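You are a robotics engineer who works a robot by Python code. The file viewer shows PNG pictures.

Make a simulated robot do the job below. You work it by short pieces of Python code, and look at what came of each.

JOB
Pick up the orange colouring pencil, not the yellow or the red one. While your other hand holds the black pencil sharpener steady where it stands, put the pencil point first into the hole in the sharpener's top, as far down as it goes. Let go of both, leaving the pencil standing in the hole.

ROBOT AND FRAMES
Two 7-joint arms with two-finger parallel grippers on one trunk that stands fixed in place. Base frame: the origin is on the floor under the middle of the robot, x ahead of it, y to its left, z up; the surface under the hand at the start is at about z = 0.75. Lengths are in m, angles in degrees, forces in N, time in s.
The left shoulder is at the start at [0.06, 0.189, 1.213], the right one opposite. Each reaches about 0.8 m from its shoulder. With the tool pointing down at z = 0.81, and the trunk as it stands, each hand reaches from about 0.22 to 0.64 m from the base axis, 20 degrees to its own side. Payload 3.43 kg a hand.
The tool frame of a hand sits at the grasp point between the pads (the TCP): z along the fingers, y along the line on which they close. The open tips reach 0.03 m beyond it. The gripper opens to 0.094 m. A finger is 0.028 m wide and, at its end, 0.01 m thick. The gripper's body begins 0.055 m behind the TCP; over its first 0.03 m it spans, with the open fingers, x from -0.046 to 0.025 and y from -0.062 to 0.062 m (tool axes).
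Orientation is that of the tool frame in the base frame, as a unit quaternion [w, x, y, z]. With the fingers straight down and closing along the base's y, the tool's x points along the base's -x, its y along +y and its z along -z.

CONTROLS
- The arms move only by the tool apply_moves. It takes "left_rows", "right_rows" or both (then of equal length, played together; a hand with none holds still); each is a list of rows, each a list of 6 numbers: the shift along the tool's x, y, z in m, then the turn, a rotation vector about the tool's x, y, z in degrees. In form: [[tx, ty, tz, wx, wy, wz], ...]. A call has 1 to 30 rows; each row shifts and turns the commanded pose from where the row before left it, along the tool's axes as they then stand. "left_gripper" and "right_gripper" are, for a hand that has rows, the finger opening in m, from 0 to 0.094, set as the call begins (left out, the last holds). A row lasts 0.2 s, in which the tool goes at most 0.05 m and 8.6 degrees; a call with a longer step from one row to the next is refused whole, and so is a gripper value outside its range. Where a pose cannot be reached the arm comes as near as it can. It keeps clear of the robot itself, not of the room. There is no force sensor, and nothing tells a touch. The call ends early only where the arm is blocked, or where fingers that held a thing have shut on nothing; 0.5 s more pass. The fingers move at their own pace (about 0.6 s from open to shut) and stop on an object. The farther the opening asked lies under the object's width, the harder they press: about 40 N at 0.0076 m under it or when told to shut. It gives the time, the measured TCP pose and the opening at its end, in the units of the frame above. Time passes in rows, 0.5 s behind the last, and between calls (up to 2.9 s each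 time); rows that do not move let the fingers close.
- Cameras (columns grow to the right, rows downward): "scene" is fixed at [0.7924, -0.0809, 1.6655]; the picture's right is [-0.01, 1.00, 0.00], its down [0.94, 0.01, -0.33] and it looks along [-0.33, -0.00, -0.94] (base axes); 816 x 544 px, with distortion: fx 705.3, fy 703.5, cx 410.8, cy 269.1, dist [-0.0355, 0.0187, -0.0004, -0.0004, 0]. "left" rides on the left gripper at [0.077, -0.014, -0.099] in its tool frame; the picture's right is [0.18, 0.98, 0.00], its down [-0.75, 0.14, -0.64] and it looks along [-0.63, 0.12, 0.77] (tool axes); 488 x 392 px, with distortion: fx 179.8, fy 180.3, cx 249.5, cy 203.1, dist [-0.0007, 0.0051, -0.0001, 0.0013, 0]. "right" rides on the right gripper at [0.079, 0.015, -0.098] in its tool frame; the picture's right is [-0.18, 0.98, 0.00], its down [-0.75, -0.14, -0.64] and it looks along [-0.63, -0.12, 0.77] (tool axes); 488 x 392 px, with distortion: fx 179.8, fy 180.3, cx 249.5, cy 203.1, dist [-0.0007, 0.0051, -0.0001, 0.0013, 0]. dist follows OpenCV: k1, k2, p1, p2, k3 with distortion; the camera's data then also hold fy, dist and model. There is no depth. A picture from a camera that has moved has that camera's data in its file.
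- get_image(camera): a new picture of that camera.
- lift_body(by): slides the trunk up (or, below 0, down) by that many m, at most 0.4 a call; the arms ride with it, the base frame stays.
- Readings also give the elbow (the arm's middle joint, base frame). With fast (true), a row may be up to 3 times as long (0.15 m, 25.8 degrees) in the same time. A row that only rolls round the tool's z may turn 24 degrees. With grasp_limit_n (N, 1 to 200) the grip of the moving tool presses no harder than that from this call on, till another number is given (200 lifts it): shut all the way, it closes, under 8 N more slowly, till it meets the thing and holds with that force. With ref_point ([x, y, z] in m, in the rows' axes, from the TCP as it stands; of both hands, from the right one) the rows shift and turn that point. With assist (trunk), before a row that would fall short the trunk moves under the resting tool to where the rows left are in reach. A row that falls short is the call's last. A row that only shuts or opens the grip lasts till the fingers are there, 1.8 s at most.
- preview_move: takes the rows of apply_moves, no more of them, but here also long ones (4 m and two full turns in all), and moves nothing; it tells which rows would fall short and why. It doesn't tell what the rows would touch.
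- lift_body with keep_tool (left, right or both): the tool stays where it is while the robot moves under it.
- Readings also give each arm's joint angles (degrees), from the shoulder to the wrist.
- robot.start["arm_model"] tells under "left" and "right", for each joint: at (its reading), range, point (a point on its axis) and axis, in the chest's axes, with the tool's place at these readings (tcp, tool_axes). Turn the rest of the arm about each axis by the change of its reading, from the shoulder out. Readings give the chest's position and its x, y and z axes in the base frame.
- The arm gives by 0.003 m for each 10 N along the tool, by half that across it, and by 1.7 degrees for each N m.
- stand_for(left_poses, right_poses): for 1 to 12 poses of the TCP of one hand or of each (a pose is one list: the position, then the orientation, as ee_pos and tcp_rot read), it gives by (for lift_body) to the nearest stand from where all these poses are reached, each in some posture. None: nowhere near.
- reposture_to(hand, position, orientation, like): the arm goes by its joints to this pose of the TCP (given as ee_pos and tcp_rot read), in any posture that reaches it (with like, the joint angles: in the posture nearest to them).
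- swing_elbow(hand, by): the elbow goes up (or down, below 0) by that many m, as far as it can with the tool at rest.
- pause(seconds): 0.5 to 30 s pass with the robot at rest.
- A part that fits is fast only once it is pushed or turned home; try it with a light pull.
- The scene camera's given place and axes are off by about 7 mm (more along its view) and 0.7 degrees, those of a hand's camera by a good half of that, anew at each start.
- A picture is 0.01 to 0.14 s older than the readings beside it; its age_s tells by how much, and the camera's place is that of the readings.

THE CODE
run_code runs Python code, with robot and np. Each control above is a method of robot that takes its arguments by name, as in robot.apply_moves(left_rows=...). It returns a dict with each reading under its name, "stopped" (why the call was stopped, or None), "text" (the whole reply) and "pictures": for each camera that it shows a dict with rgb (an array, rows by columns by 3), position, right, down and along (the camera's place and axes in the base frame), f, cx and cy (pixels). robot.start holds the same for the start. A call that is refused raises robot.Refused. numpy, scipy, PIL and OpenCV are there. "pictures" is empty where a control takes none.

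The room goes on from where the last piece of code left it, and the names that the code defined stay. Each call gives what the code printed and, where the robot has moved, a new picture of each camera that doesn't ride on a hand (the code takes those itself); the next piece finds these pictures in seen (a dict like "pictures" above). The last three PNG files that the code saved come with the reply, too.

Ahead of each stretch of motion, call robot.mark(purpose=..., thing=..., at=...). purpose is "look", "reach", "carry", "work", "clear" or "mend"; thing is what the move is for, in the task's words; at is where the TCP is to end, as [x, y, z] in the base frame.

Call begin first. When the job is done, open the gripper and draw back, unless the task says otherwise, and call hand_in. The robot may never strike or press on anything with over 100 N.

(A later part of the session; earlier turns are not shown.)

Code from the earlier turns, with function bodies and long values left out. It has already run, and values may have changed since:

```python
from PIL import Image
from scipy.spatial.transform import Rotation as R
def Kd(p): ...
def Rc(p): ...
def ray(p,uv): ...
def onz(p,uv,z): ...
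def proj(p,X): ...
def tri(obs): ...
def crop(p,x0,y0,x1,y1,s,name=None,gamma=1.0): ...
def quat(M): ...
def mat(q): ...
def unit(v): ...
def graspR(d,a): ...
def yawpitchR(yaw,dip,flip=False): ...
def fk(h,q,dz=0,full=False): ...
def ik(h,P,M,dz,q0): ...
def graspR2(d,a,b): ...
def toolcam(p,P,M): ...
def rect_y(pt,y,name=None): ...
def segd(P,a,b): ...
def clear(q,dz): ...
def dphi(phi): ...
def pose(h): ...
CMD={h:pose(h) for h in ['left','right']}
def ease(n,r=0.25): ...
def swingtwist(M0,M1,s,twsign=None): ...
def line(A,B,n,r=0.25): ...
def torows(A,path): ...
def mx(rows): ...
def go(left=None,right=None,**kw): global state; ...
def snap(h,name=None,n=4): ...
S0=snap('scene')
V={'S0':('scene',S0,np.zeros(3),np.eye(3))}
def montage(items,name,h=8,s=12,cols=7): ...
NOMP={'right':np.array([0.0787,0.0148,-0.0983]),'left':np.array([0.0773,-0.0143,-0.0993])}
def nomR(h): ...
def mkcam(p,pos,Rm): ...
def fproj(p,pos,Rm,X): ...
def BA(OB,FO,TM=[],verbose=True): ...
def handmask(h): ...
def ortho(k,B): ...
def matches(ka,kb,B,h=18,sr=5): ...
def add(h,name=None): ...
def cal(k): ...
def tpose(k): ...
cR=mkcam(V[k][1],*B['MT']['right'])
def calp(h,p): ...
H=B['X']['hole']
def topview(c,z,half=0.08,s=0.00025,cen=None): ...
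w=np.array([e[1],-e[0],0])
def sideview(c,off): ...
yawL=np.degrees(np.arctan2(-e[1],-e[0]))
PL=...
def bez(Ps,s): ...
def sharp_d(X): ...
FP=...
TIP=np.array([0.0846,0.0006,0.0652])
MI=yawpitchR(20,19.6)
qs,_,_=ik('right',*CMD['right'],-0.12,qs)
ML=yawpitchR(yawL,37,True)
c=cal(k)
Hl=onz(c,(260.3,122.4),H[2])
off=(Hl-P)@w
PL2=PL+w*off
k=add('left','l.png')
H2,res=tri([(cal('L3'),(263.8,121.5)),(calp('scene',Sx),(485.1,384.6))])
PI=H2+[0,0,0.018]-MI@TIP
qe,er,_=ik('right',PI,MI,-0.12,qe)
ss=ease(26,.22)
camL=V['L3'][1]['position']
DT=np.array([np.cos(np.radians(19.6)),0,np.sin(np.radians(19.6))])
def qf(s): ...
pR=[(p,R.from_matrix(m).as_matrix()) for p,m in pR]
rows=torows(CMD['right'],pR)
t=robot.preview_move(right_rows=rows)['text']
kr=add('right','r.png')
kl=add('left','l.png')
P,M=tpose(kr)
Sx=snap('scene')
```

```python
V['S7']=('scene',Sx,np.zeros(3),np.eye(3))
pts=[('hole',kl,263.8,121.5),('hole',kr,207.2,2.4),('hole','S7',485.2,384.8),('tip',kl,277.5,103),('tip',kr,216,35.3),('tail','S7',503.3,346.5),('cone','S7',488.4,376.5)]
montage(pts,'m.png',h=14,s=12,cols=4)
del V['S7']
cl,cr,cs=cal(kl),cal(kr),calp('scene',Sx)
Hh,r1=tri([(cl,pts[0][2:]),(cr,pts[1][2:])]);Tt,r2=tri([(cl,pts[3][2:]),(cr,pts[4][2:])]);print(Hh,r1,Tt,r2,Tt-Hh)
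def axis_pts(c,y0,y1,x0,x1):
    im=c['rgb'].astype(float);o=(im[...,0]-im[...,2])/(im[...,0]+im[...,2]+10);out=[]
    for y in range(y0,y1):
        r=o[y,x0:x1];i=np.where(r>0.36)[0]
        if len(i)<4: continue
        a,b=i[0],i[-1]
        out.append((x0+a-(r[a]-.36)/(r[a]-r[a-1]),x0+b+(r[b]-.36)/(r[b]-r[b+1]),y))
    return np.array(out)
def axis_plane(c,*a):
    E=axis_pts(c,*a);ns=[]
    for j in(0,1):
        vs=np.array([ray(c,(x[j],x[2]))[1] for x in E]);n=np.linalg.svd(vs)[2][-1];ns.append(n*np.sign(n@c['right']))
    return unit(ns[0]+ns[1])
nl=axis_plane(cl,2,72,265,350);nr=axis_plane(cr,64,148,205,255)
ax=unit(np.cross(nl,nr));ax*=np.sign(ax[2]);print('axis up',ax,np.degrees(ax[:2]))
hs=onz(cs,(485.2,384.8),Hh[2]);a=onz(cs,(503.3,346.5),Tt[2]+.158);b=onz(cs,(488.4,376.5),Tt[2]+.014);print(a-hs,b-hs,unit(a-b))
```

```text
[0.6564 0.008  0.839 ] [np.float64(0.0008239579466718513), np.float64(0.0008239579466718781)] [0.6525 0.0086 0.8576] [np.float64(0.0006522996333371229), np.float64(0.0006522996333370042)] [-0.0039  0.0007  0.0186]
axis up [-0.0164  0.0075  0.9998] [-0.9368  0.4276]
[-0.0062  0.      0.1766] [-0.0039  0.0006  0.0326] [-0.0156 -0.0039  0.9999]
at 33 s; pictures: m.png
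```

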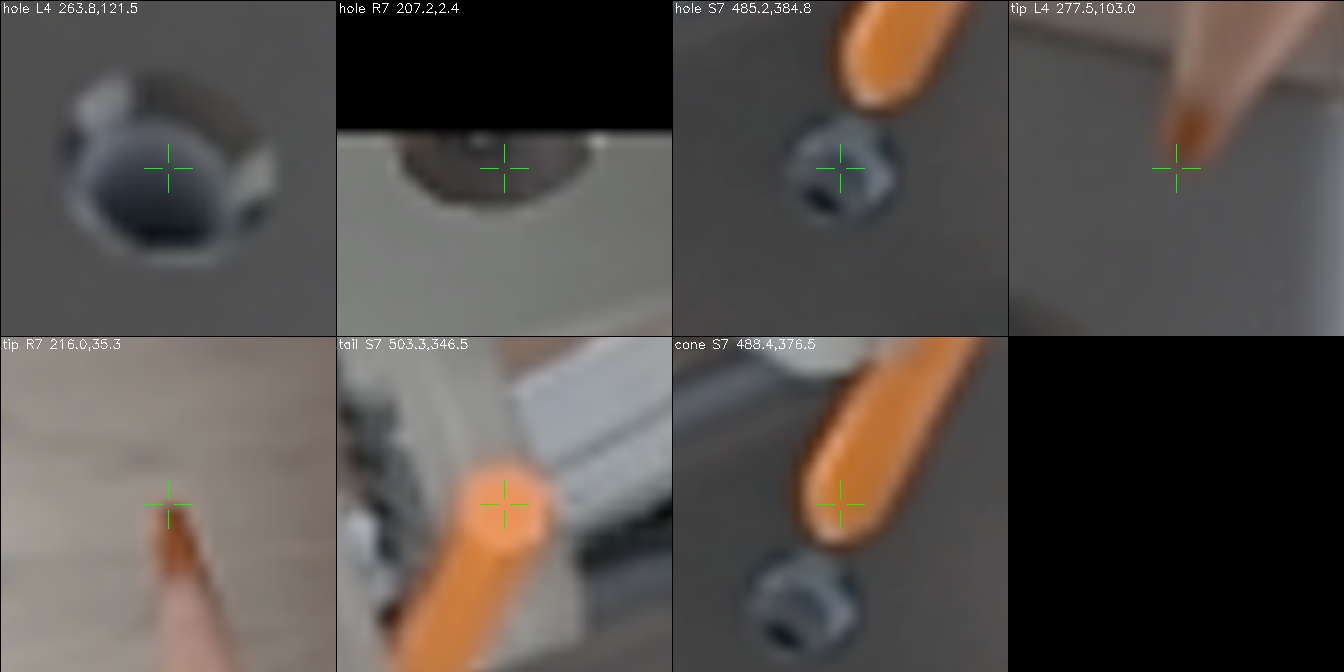

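```python
Hh,r1=tri([(cl,(263.8,121.5)),(cr,(206.3,0.3))]);Tt,r2=tri([(cl,(277.8,102.6)),(cr,(216,35.3))]);print(Hh,r1,Tt,r2,Tt-Hh)
P,M=tpose(kr);TIP=M.T@(Tt-P);print(TIP)
axm=unit([-0.016,0.002,1]);Rfix=R.from_rotvec(np.cross(axm,[0,0,1])).as_matrix()
Pc,Mc=CMD['right'];M5=Rfix@Mc;P5=Pc+Mc@TIP+(Hh-Tt)-M5@TIP
robot.mark(purpose='carry',thing='orange colouring pencil',at=[float(x) for x in P5])
path=line(CMD['right'],(P5,M5),4,0.4)
go(right=path)
kr=add('right');kl=add('left');cl,cr=cal(kl),cal(kr);P,M=tpose(kr);print(P-P5,P+M@TIP)
Image.fromarray(np.hstack([crop(V[kl][1],235,85,295,145,12,None,.6),crop(V[kr][1],188,10,248,70,12,None,.8)])).save('m.png')
```

```text
[0.6564 0.0075 0.8381] [np.float64(0.0006326831657824828), np.float64(0.000632683165782453)] [0.6524 0.0086 0.8577] [np.float64(0.0005585863227207872), np.float64(0.0005585863227209204)] [-0.004   0.001   0.0196]
[0.0843 0.001  0.0624]
time_s: 33.7
left_ee_pos: [0.6398, 0.0471, 0.8162]
left_tcp_rot: [0.249, 0.744, -0.499, 0.367]
left_gripper_width: 0.0624
left_joint angles: [1.1, 74.0, 8.3, 57.1, 76.6, 49.9, 52.8]
left_elbow: [0.3745, 0.1988, 1.1247]
right_ee_pos: [0.6302, -0.0046, 0.9382]
right_tcp_rot: [0.562, -0.142, 0.808, 0.102]
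right_gripper_width: 0.0061
right_joint angles: [-16.9, 38.8, 30.0, 86.6, -4.3, -45.3, 2.1]
right_elbow: [0.3078, -0.1133, 1.2414]
right joints allow a turn about the tool's z of: [170.0, -170.0]
trunk travel left (down, up): [-0.665, 0.325]
chest position: [0.0033, 0.0007, 1.0935]
chest axes: [[1.0, 0.0, -0.0026], [0.0, 1.0, -0.0002], [0.0026, 0.0002, 1.0]]
right err mm [-1.1  1.9  0.5] deg [-0.07 -0.15  0.15]
view R8
view L5
[-0.0017 -0.0001  0.0005] [0.6566 0.0046 0.8375]
at 34 s; pictures: scene, m.png
```

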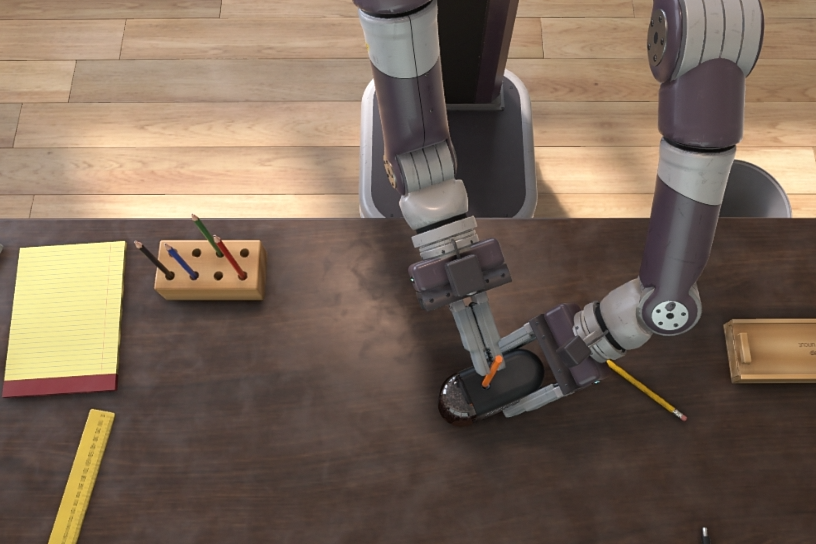

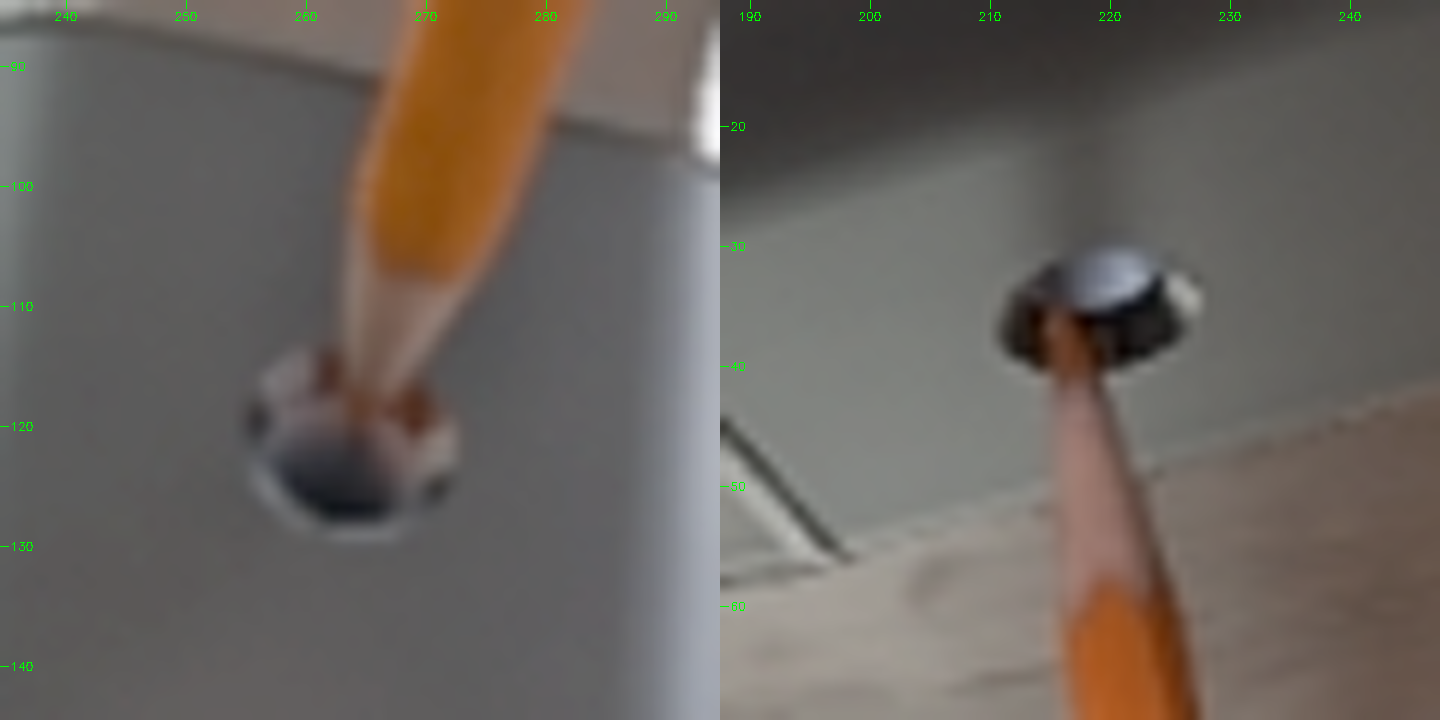

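```python
Hh,r1=tri([(cl,(263.8,121.5)),(cr,(219.1,35.4))]);Tt,r2=tri([(cl,(264.3,120)),(cr,(215.8,35.3))]);print(Hh,r1,Tt,r2,Tt-Hh)
P6=P5+(Hh-Tt)*[1,1,0]+[0,0,-0.010]
robot.mark(purpose='work',thing='orange colouring pencil',at=[float(x) for x in P6])
go(right=[(P6+[0,0,.008],M5),(P6+[0,0,.004],M5),(P6,M5)])
def look():
    global kr,kl,cl,cr
    kr=add('right');kl=add('left');cl,cr=cal(kl),cal(kr);P,M=tpose(kr);print('err',P-CMD['right'][0],'tip-hole',P+M@TIP-Hh,'hole px',proj(cr,Hh))
    E=axis_pts(cr,125,148,215,255);print(E.mean(0))
    v=int(proj(cr,Hh)[0,1])
    Image.fromarray(np.hstack([crop(V[kl][1],235,85,295,145,12,None,.6),crop(V[kr][1],195,v-25,255,v+35,12,None,.8)])).save('m.png')
print(axis_pts(cr,125,148,215,255).mean(0))
look()
```

```text
[0.6565 0.0068 0.8375] [np.float64(0.0008173898495417355), np.float64(0.000817389849541727)] [0.657  0.0049 0.837 ] [np.float64(0.0010668724702909923), np.float64(0.0010668724702909975)] [ 0.0004 -0.0019 -0.0006]
time_s: 34.6
left_ee_pos: [0.6398, 0.0471, 0.8162]
left_tcp_rot: [0.249, 0.744, -0.499, 0.367]
left_gripper_width: 0.0624
left_joint angles: [1.1, 74.0, 8.3, 57.1, 76.6, 49.9, 52.8]
left_elbow: [0.3745, 0.1988, 1.1247]
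right_ee_pos: [0.629, -0.0041, 0.9297]
right_tcp_rot: [0.562, -0.143, 0.809, 0.102]
right_gripper_width: 0.0061
right_joint angles: [-17.2, 40.0, 30.3, 85.9, -3.9, -46.1, 1.9]
right_elbow: [0.3109, -0.1088, 1.235]
right joints allow a turn about the tool's z of: [170.0, -170.0]
trunk travel left (down, up): [-0.665, 0.325]
chest position: [0.0033, 0.0008, 1.0935]
chest axes: [[1.0, 0.0, -0.0027], [0.0, 1.0, -0.0003], [0.0027, 0.0003, 1.0]]
right err mm [-1.8  0.5  2. ] deg [-0.15 -0.1   0.22]
[230.8315 239.8435 136.    ]
view R9
view L6
err [-0.002   0.0009  0.0014] tip-hole [-0.001   0.0007 -0.0092] hole px [[218.5341  52.2257]]
[231.0454 239.7689 136.    ]
at 35 s; pictures: scene, m.png
```

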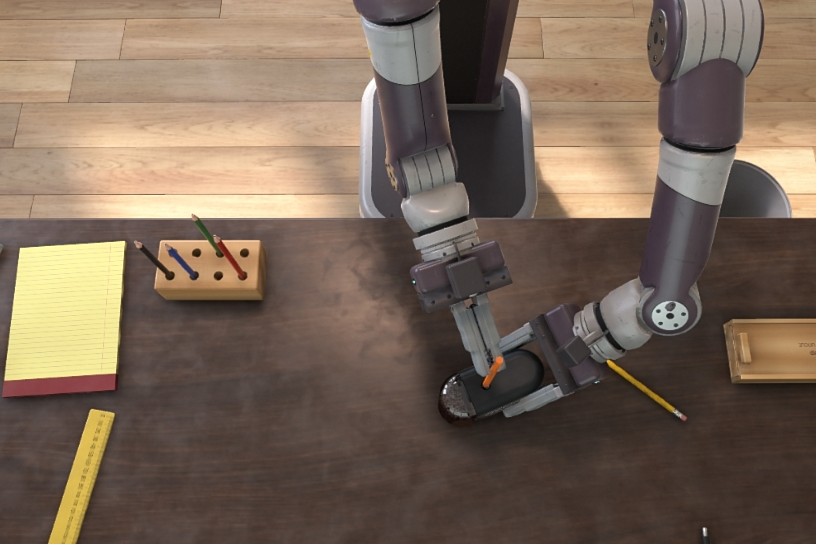

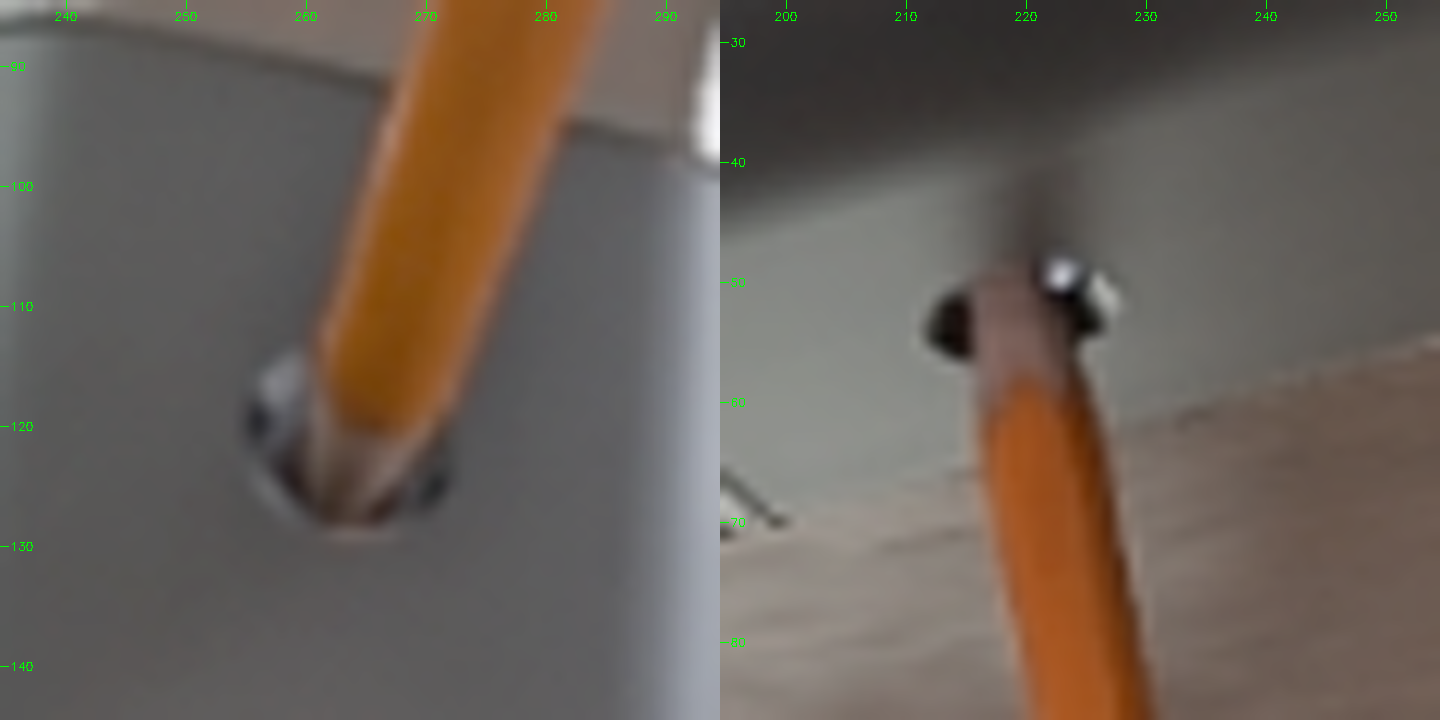

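```python
P7=P6+w*0.0008+[0,0,-0.015]
robot.mark(purpose='work',thing='orange colouring pencil',at=[float(x) for x in P7])
go(right=[(P7+[0,0,z],M5) for z in (.013,.010,.0065,.003,0)])
look()
def edge_z(k):
    # height of the hand from the seam on the sharpener's top, as the right camera sees it
    c=cal(k);im=c['rgb'].astype(float).mean(2)
    return topview(c,Hh[2],0.04,0.0002,Hh)
Image.fromarray(np.hstack([edge_z(k) for k in ['R8','R9',kr]])).save('o.png')
```

```text
time_s: 35.9
left_ee_pos: [0.6398, 0.0471, 0.8162]
left_tcp_rot: [0.249, 0.744, -0.499, 0.367]
left_gripper_width: 0.0624
left_joint angles: [1.1, 74.0, 8.3, 57.1, 76.6, 49.9, 52.7]
left_elbow: [0.3745, 0.1988, 1.1247]
right_ee_pos: [0.6302, -0.0015, 0.9147]
right_tcp_rot: [0.562, -0.143, 0.809, 0.102]
right_gripper_width: 0.0061
right_joint angles: [-17.3, 42.3, 30.7, 84.4, -3.6, -47.3, 1.7]
right_elbow: [0.316, -0.1066, 1.2233]
right joints allow a turn about the tool's z of: [170.0, -170.0]
trunk travel left (down, up): [-0.665, 0.325]
chest position: [0.0033, 0.0008, 1.0935]
chest axes: [[1.0, 0.0, -0.0027], [0.0, 1.0, -0.0003], [0.0027, 0.0003, 1.0]]
right err mm [-1.4  2.8  2. ] deg [-0.15 -0.1   0.22]
view R10
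view L7
err [-0.0019  0.0012  0.002 ] tip-hole [ 0.0002  0.0012 -0.0235] hole px [[222.7617  76.0308]]
[230.7301 239.6663 136.    ]
at 36 s; pictures: scene, m.png, o.png
```

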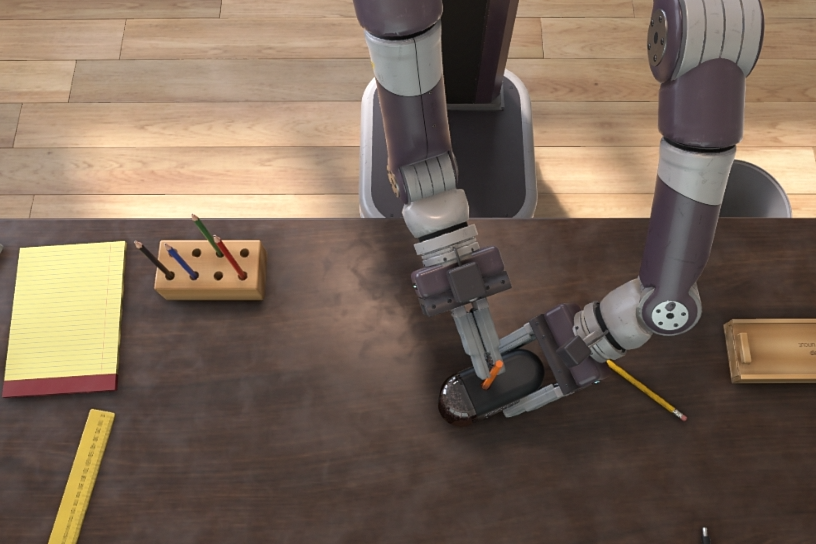

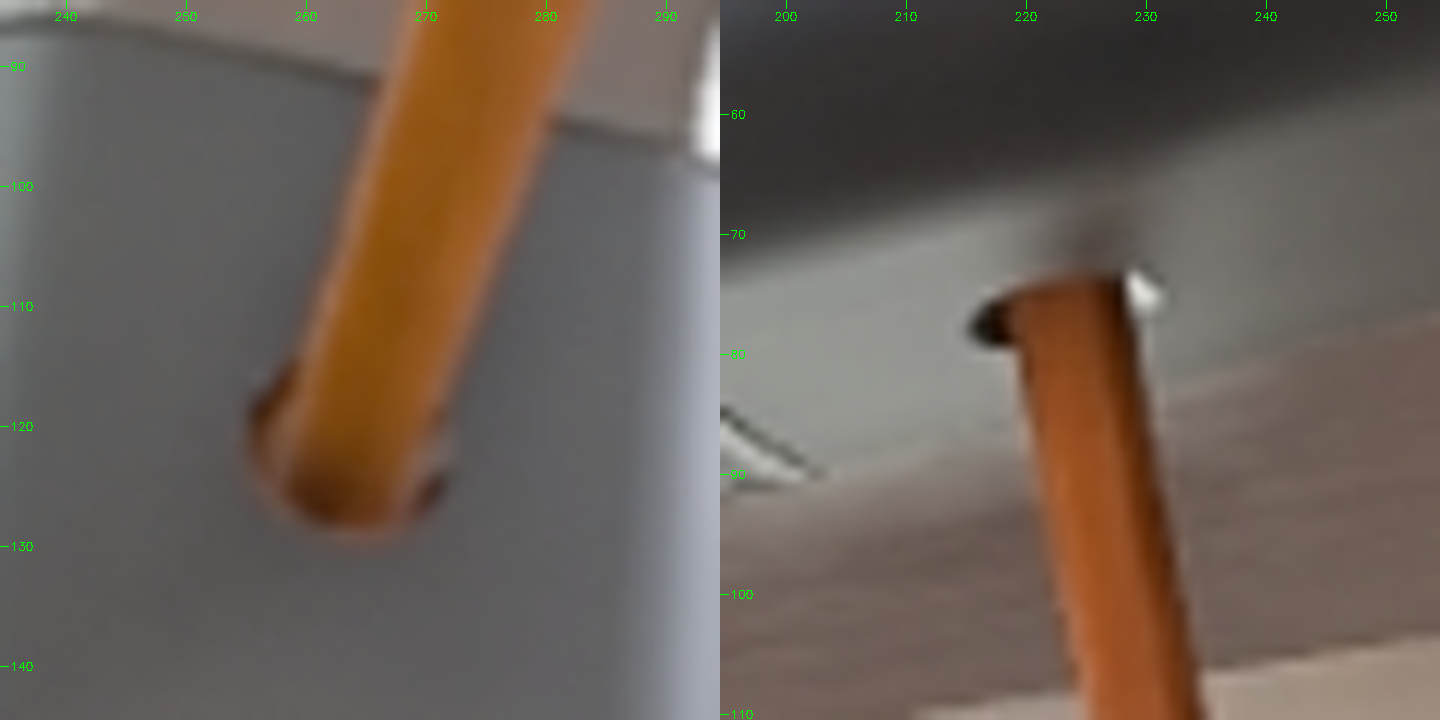

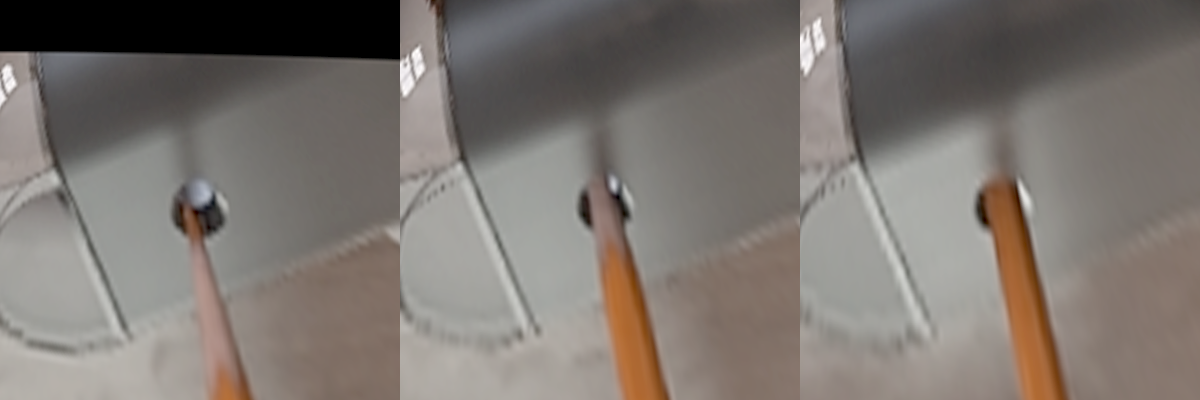

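```python
def depth_px(uv):
    o,v=ray(cR,uv);dt=M5.T@np.array([0,0,-1.]);A=np.stack([v,dt],1);s=np.linalg.lstsq(A,TIP-o,rcond=None)[0];return s[1]
print([depth_px(x) for x in [(219.1,35.4),(219.7,52.5),(223.3,76.2)]])
robot.mark(purpose='work',thing='orange colouring pencil',at=[float(x) for x in P7-[0,0,0.012]])
for i in range(2):
    Pn=CMD['right'][0]-[0,0,0.006]
    go(right=[(Pn+[0,0,.003],M5),(Pn,M5)])
    look()
    ez=(tpose(kr)[0][2]+pose('right')[0][2])/2-Pn[2]
    if ez>0.0029: break
crop(V[kr][1],170,50,290,190,7,'r.png',.7)
```

```text
[np.float64(0.0008087844411689451), np.float64(0.009828425798517877), np.float64(0.023497347181611006)]
time_s: 36.6
left_ee_pos: [0.6398, 0.0471, 0.8162]
left_tcp_rot: [0.249, 0.744, -0.499, 0.367]
left_gripper_width: 0.0624
left_joint angles: [1.1, 74.0, 8.3, 57.1, 76.6, 49.9, 52.7]
left_elbow: [0.3745, 0.1988, 1.1247]
right_ee_pos: [0.6301, -0.0008, 0.9092]
right_tcp_rot: [0.562, -0.143, 0.809, 0.102]
right_gripper_width: 0.0061
right_joint angles: [-17.2, 43.2, 30.9, 83.8, -3.6, -47.8, 1.7]
right_elbow: [0.3187, -0.1085, 1.2181]
right joints allow a turn about the tool's z of: [170.0, -170.0]
trunk travel left (down, up): [-0.665, 0.325]
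chest position: [0.0033, 0.0008, 1.0935]
chest axes: [[1.0, 0.0, -0.0027], [0.0, 1.0, -0.0003], [0.0027, 0.0003, 1.0]]
right err mm [-1.5  3.5  2.5] deg [-0.15 -0.1   0.22]
view R11
view L8
err [-0.0024  0.0011  0.0009] tip-hole [-0.0004  0.0012 -0.0307] hole px [[224.8937  88.0228]]
[230.6172 239.6093 136.    ]
time_s: 37.4
left_ee_pos: [0.6398, 0.0471, 0.8162]
left_tcp_rot: [0.249, 0.745, -0.499, 0.367]
left_gripper_width: 0.0624
left_joint angles: [1.1, 74.1, 8.3, 57.1, 76.6, 49.8, 52.8]
left_elbow: [0.3745, 0.1988, 1.1247]
right_ee_pos: [0.6299, -0.0031, 0.905]
right_tcp_rot: [0.563, -0.141, 0.808, 0.101]
right_gripper_width: 0.0061
right_joint angles: [-17.2, 44.1, 31.1, 83.2, -3.7, -48.4, 1.7]
right_elbow: [0.3235, -0.108, 1.2152]
right joints allow a turn about the tool's z of: [170.0, -170.0]
trunk travel left (down, up): [-0.665, 0.325]
chest position: [0.0032, 0.0008, 1.0935]
chest axes: [[1.0, 0.0, -0.0026], [0.0, 1.0, -0.0003], [0.0026, 0.0003, 1.0]]
right err mm [-1.7  1.2  4.3] deg [-0.09 -0.25 -0.02]
view R12
view L9
err [-0.0026  0.0007  0.0027] tip-hole [-0.0003  0.0008 -0.0348] hole px [[226.6974  94.4521]]
[230.6251 239.494  136.    ]
at 39 s; pictures: scene, m.png, r.png
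```

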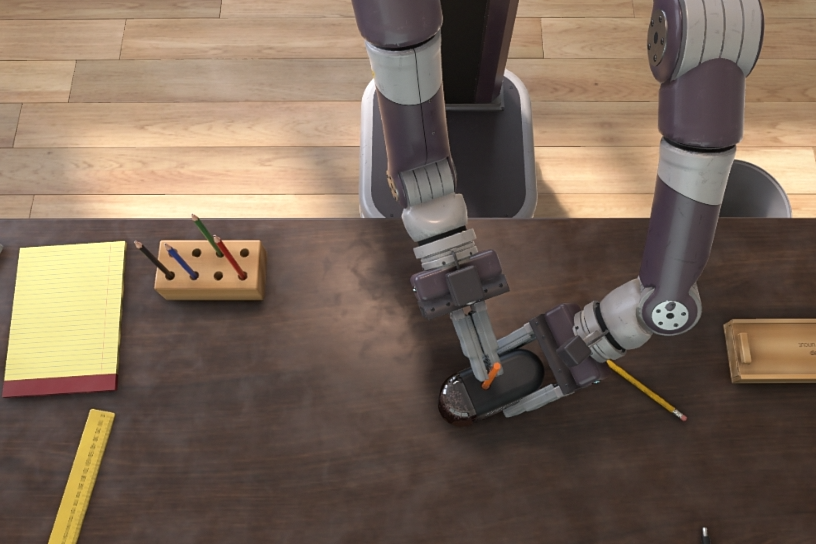

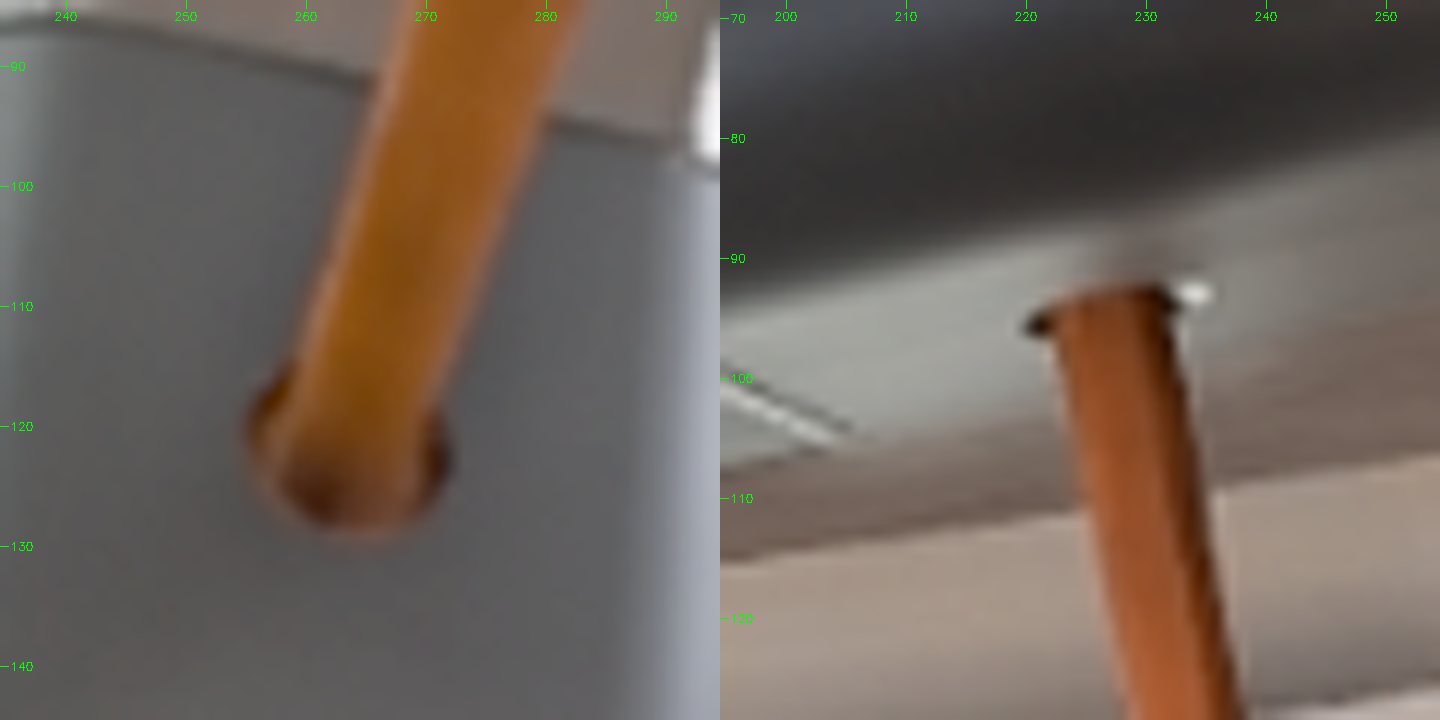

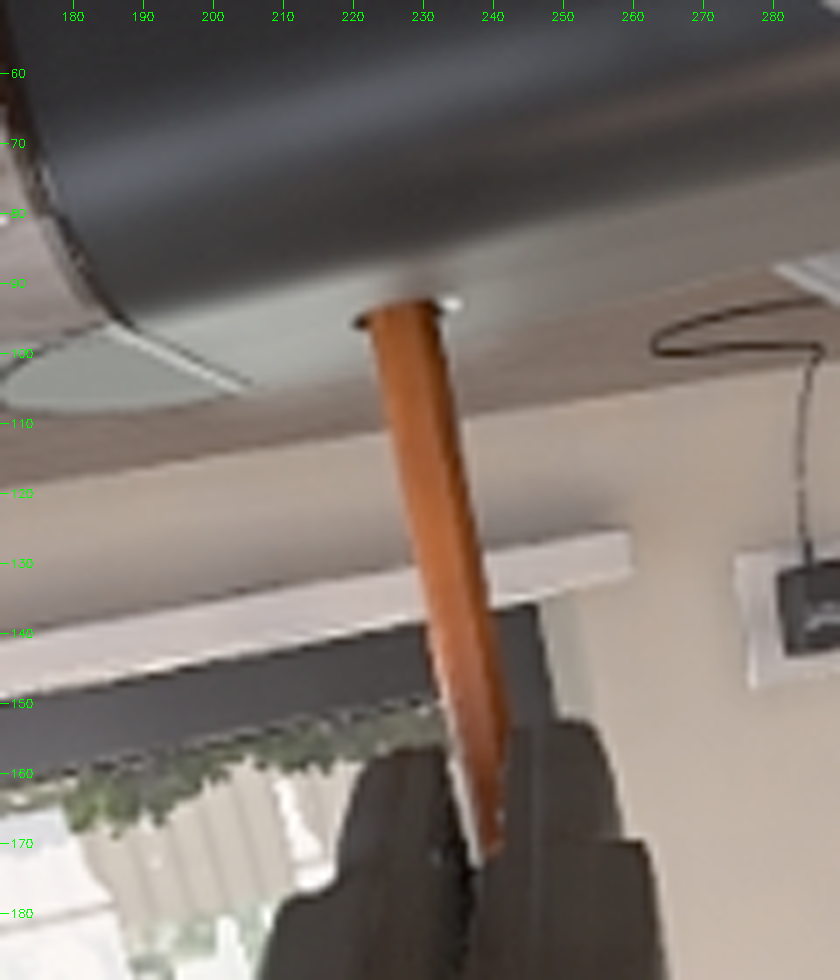

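```python
print(depth_px((227.7,94.3)))
Pn=CMD['right'][0]-[0,0,0.004]
robot.mark(purpose='work',thing='orange colouring pencil',at=[float(x) for x in Pn])
Sa=snap('scene')
go(right=[(Pn+[0,0,.002],M5),(Pn,M5)])
look()
Image.fromarray(np.hstack([crop(V[k][1],210,75,250,115,12,None,.8) for k in ['R11','R12',kr]])).save('r.png')
```

```text
0.0348649454228798
time_s: 39.3
left_ee_pos: [0.6397, 0.0471, 0.8162]
left_tcp_rot: [0.249, 0.744, -0.499, 0.369]
left_gripper_width: 0.0624
left_joint angles: [1.1, 74.2, 8.2, 56.9, 76.6, 49.9, 52.9]
left_elbow: [0.3768, 0.1954, 1.1224]
right_ee_pos: [0.6295, -0.0042, 0.9022]
right_tcp_rot: [0.566, -0.142, 0.806, 0.102]
right_gripper_width: 0.0061
right_joint angles: [-17.1, 44.6, 31.2, 82.9, -3.8, -49.0, 1.7]
right_elbow: [0.3223, -0.1074, 1.2126]
right joints allow a turn about the tool's z of: [170.0, -170.0]
trunk travel left (down, up): [-0.665, 0.325]
chest position: [0.0023, 0.0015, 1.0925]
chest axes: [[1.0, 0.0, -0.002], [0.0, 1.0, -0.0003], [0.002, 0.0003, 1.0]]
right err mm [-2.1  0.1  5.5] deg [ 0.01 -0.65  0.13]
view R13
view L10
err [-0.0022  0.0004  0.0056] tip-hole [ 0.0007  0.0008 -0.0356] hole px [[227.2861  95.4925]]
[231.0694 239.5876 136.    ]
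at 39 s; pictures: scene, m.png, r.png
```

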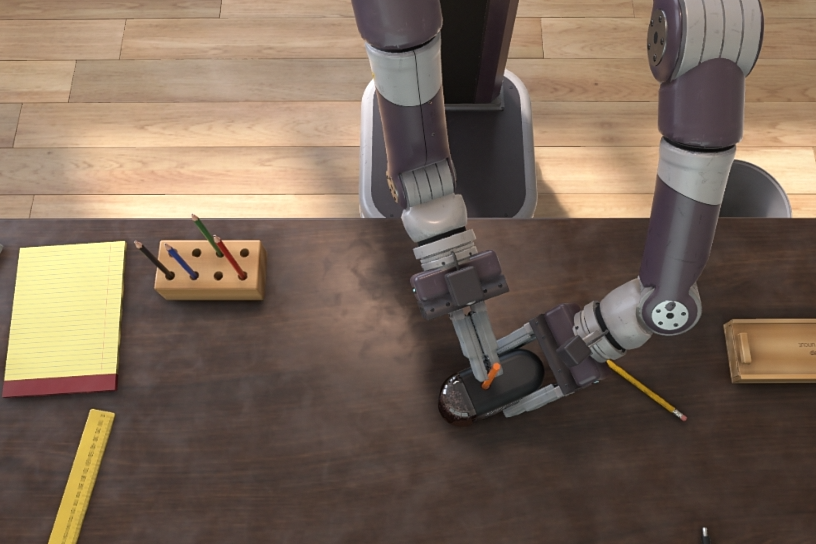

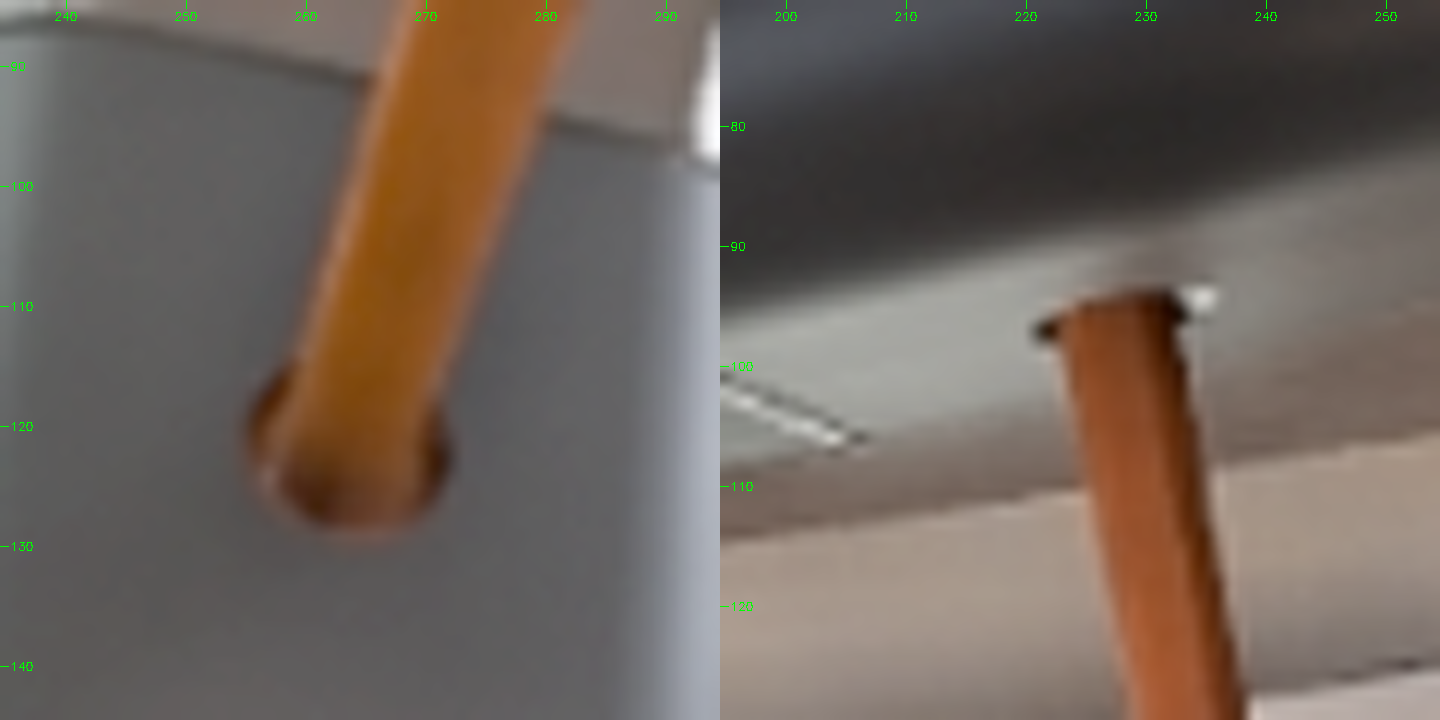

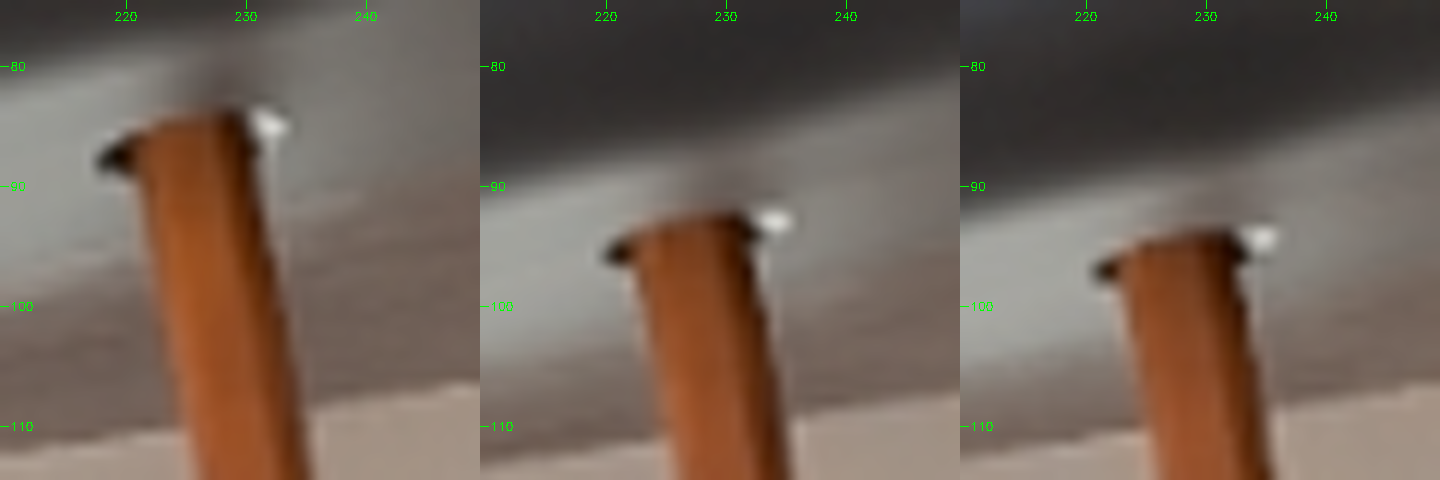

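```python
Sb=snap('scene')
Pa=Pn+[0,0,0.003];hdir=unit(M5[:,2]*[1,1,0]);Pe=np.array([0.535,-0.065,0.955])
path=[(Pn+[0,0,0.0015],M5),(Pa,M5),(Pa,M5),(Pa,M5)]+[(bez([Pa,Pa-hdir*0.06+[0,0,.012],Pe],s),M5) for s in ease(9,0.4)]
t=robot.preview_move(right_rows=torows(CMD['right'],path))['text'];print(t);assert 'every row' in t
robot.mark(purpose='clear',thing='orange colouring pencil',at=[float(x) for x in Pe])
go(right=path,right_gripper=0.032)
kr=add('right','r.png');kl=add('left','l.png');Sc=snap('scene')
Image.fromarray(np.hstack([crop(s,470,350,515,395,10,None,.7) for s in [Sa,Sb,Sc]])).save('s.png')
```

```text
every row is in reach
time_s: 42.4
left_ee_pos: [0.6397, 0.0471, 0.8162]
left_tcp_rot: [0.251, 0.743, -0.501, 0.367]
left_gripper_width: 0.0624
left_joint angles: [1.1, 74.1, 8.2, 57.0, 76.6, 49.9, 52.7]
left_elbow: [0.3776, 0.196, 1.124]
right_ee_pos: [0.5341, -0.0627, 0.9562]
right_tcp_rot: [0.562, -0.142, 0.808, 0.104]
right_gripper_width: 0.0321
right_joint angles: [-11.5, 21.4, 39.6, 108.4, -9.5, -59.5, 2.3]
right_elbow: [0.2667, -0.1473, 1.2873]
right joints allow a turn about the tool's z of: [170.0, -170.0]
trunk travel left (down, up): [-0.665, 0.325]
chest position: [0.0027, 0.0013, 1.0924]
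chest axes: [[1.0, 0.0, -0.0023], [0.0, 1.0, -0.0002], [0.0023, 0.0002, 1.0]]
right err mm [-0.9  2.3  1.2] deg [ 0.11 -0.12  0.27]
view R14
view L11
at 42 s; pictures: scene, r.png, l.png, s.png
```

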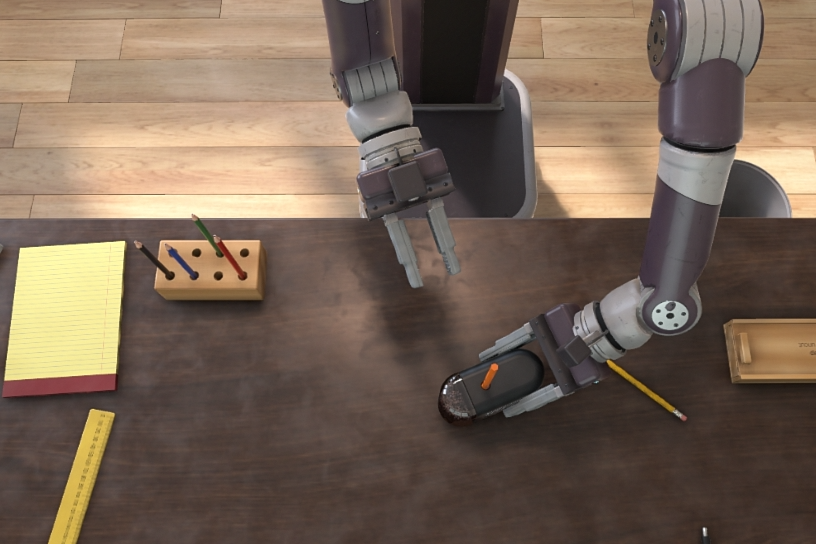

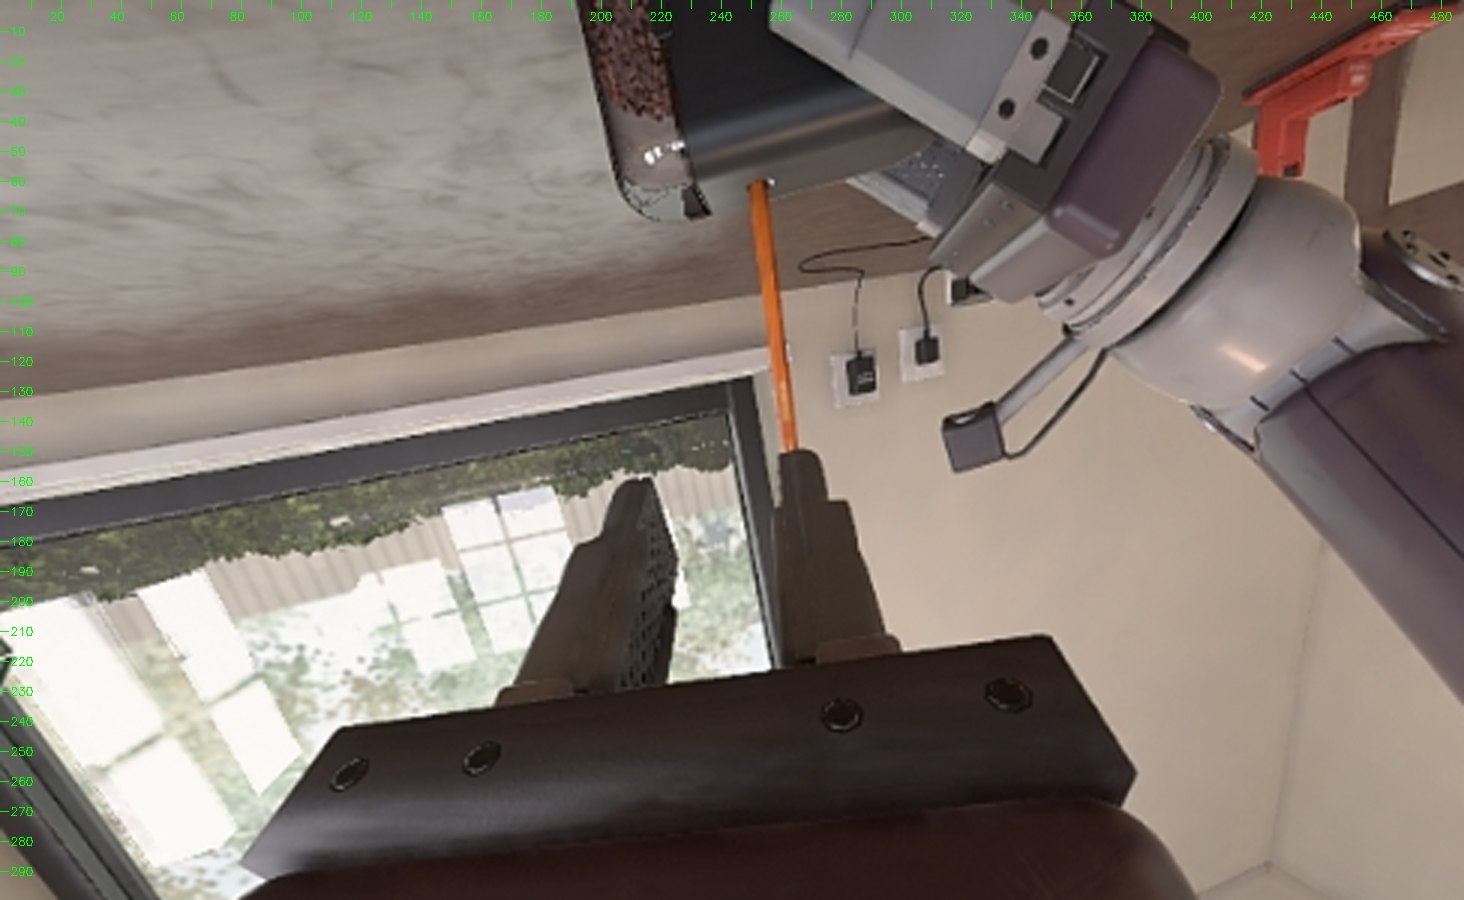

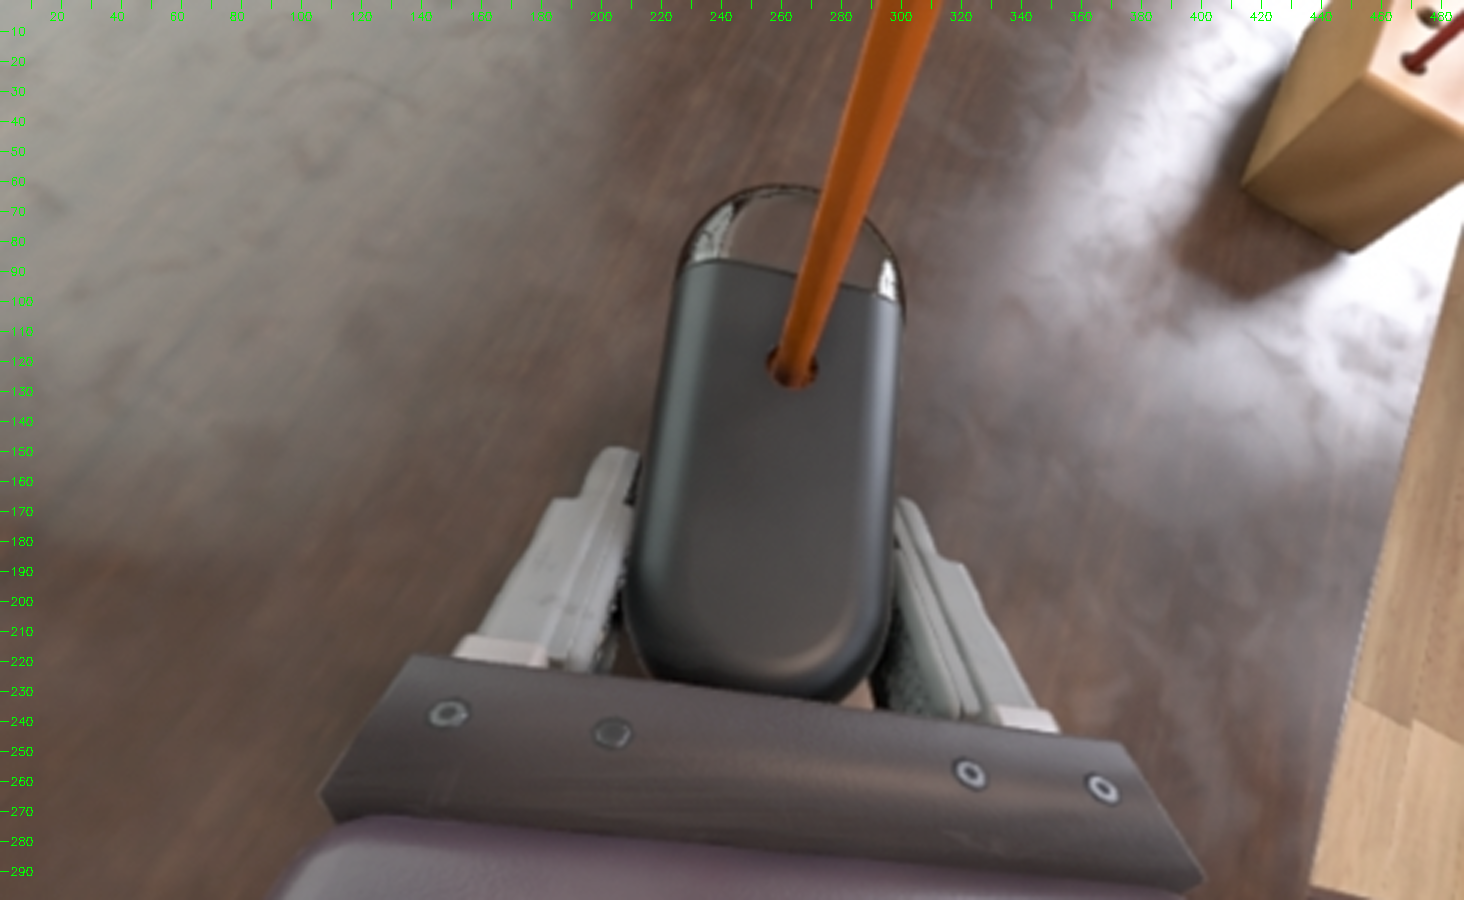

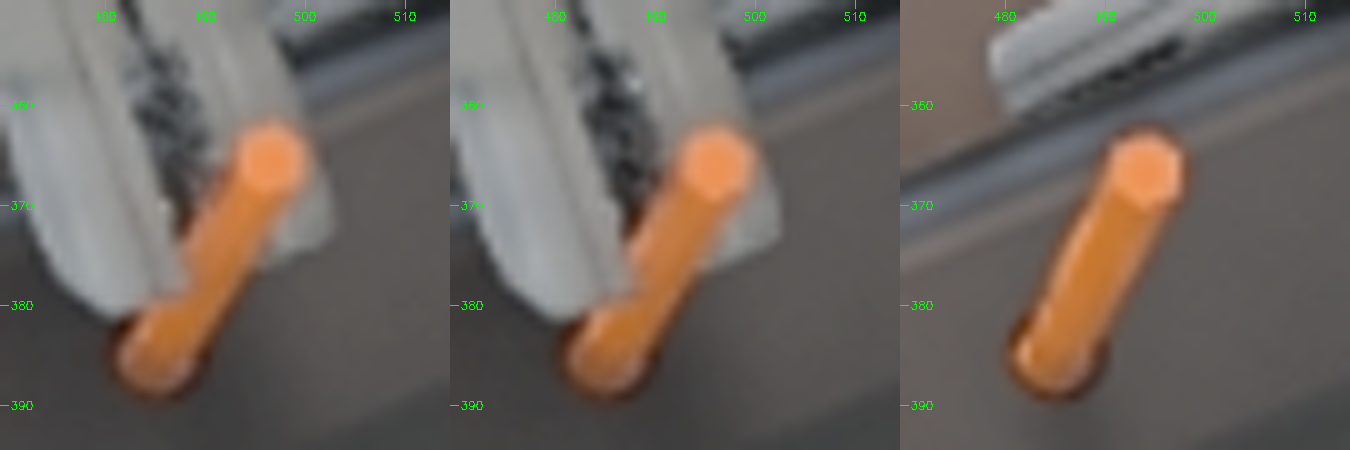

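```python
Pe=PL2-ML[:,2]*0.14+[0,0,0.02]
path=[(PL2,ML)]*4+[(bez([PL2,PL2-ML[:,2]*0.08,Pe],s),ML) for s in ease(9,0.4)]
t=robot.preview_move(left_rows=torows(CMD['left'],path))['text'];print(t)
if 'every row' not in t:
    Me=yawpitchR(yawL+8,48,True);Pe=Pe+[-0.01,0,0.01]
    path=[(PL2,ML)]*4+[(bez([PL2,PL2-ML[:,2]*0.08,Pe],s),swingtwist(ML,Me,s**1.5)) for s in ease(9,0.4)]
    t=robot.preview_move(left_rows=torows(CMD['left'],path))['text'];print(t)
assert 'every row' in t
print([round(sharp_d(p+FP@m.T),3) for p,m in path])
assert min(sharp_d(p+FP@m.T) for p,m in path)>0.01
robot.mark(purpose='clear',thing='black pencil sharpener',at=[float(x) for x in Pe])
go(left=path,left_gripper=0.094)
kl=add('left','l.png');kr=add('right','r.png');Sd=snap('scene')
Image.fromarray(np.vstack([S0['rgb'][200:],Sd['rgb'][200:],np.clip(np.abs(S0['rgb'].astype(int)-Sd['rgb'])*3,0,255).astype(np.uint8)[200:]])).save('s.png')
print(proj(cal(kl),[Hh,Hh+[0,0,.123]]))
```

```text
left hand would fall short: row 11, 12 (row 11: joint 6 at its end (1 is at the shoulder); short by 0.015 m and 0.0 degrees; another posture of the arm reaches the last pose; with assist the robot looks for a place from which the rows are in reach)
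every row is in reach
[np.float64(0.015), np.float64(0.015), np.float64(0.015), np.float64(0.015), np.float64(0.017), np.float64(0.017), np.float64(0.017), np.float64(0.021), np.float64(0.041), np.float64(0.065), np.float64(0.083), np.float64(0.095), np.float64(0.099)]
time_s: 45.7
left_ee_pos: [0.5879, 0.1511, 0.9299]
left_tcp_rot: [0.178, 0.811, -0.464, 0.31]
left_gripper_width: 0.0936
left_joint angles: [9.8, 44.2, 11.7, 83.8, 64.1, 44.0, 60.6]
left_elbow: [0.3181, 0.2335, 1.2679]
right_ee_pos: [0.5341, -0.0625, 0.9562]
right_tcp_rot: [0.563, -0.141, 0.808, 0.102]
right_gripper_width: 0.0321
right_joint angles: [-11.5, 21.5, 39.6, 108.4, -9.5, -59.4, 2.3]
right_elbow: [0.2728, -0.1449, 1.2888]
left joints allow a turn about the tool's z of: [240.0, -110.0]
trunk travel left (down, up): [-0.665, 0.325]
chest position: [0.0023, 0.0015, 1.0924]
chest axes: [[1.0, 0.0, -0.002], [0.0, 1.0, -0.0003], [0.002, 0.0003, 1.0]]
left err mm [-2.9  0.7  1.6] deg [0.08 0.12 0.26]
view L12
view R15
[[269.2689  75.4734]
 [321.2017 -89.2765]]
at 46 s; pictures: scene, l.png, r.png, s.png
```

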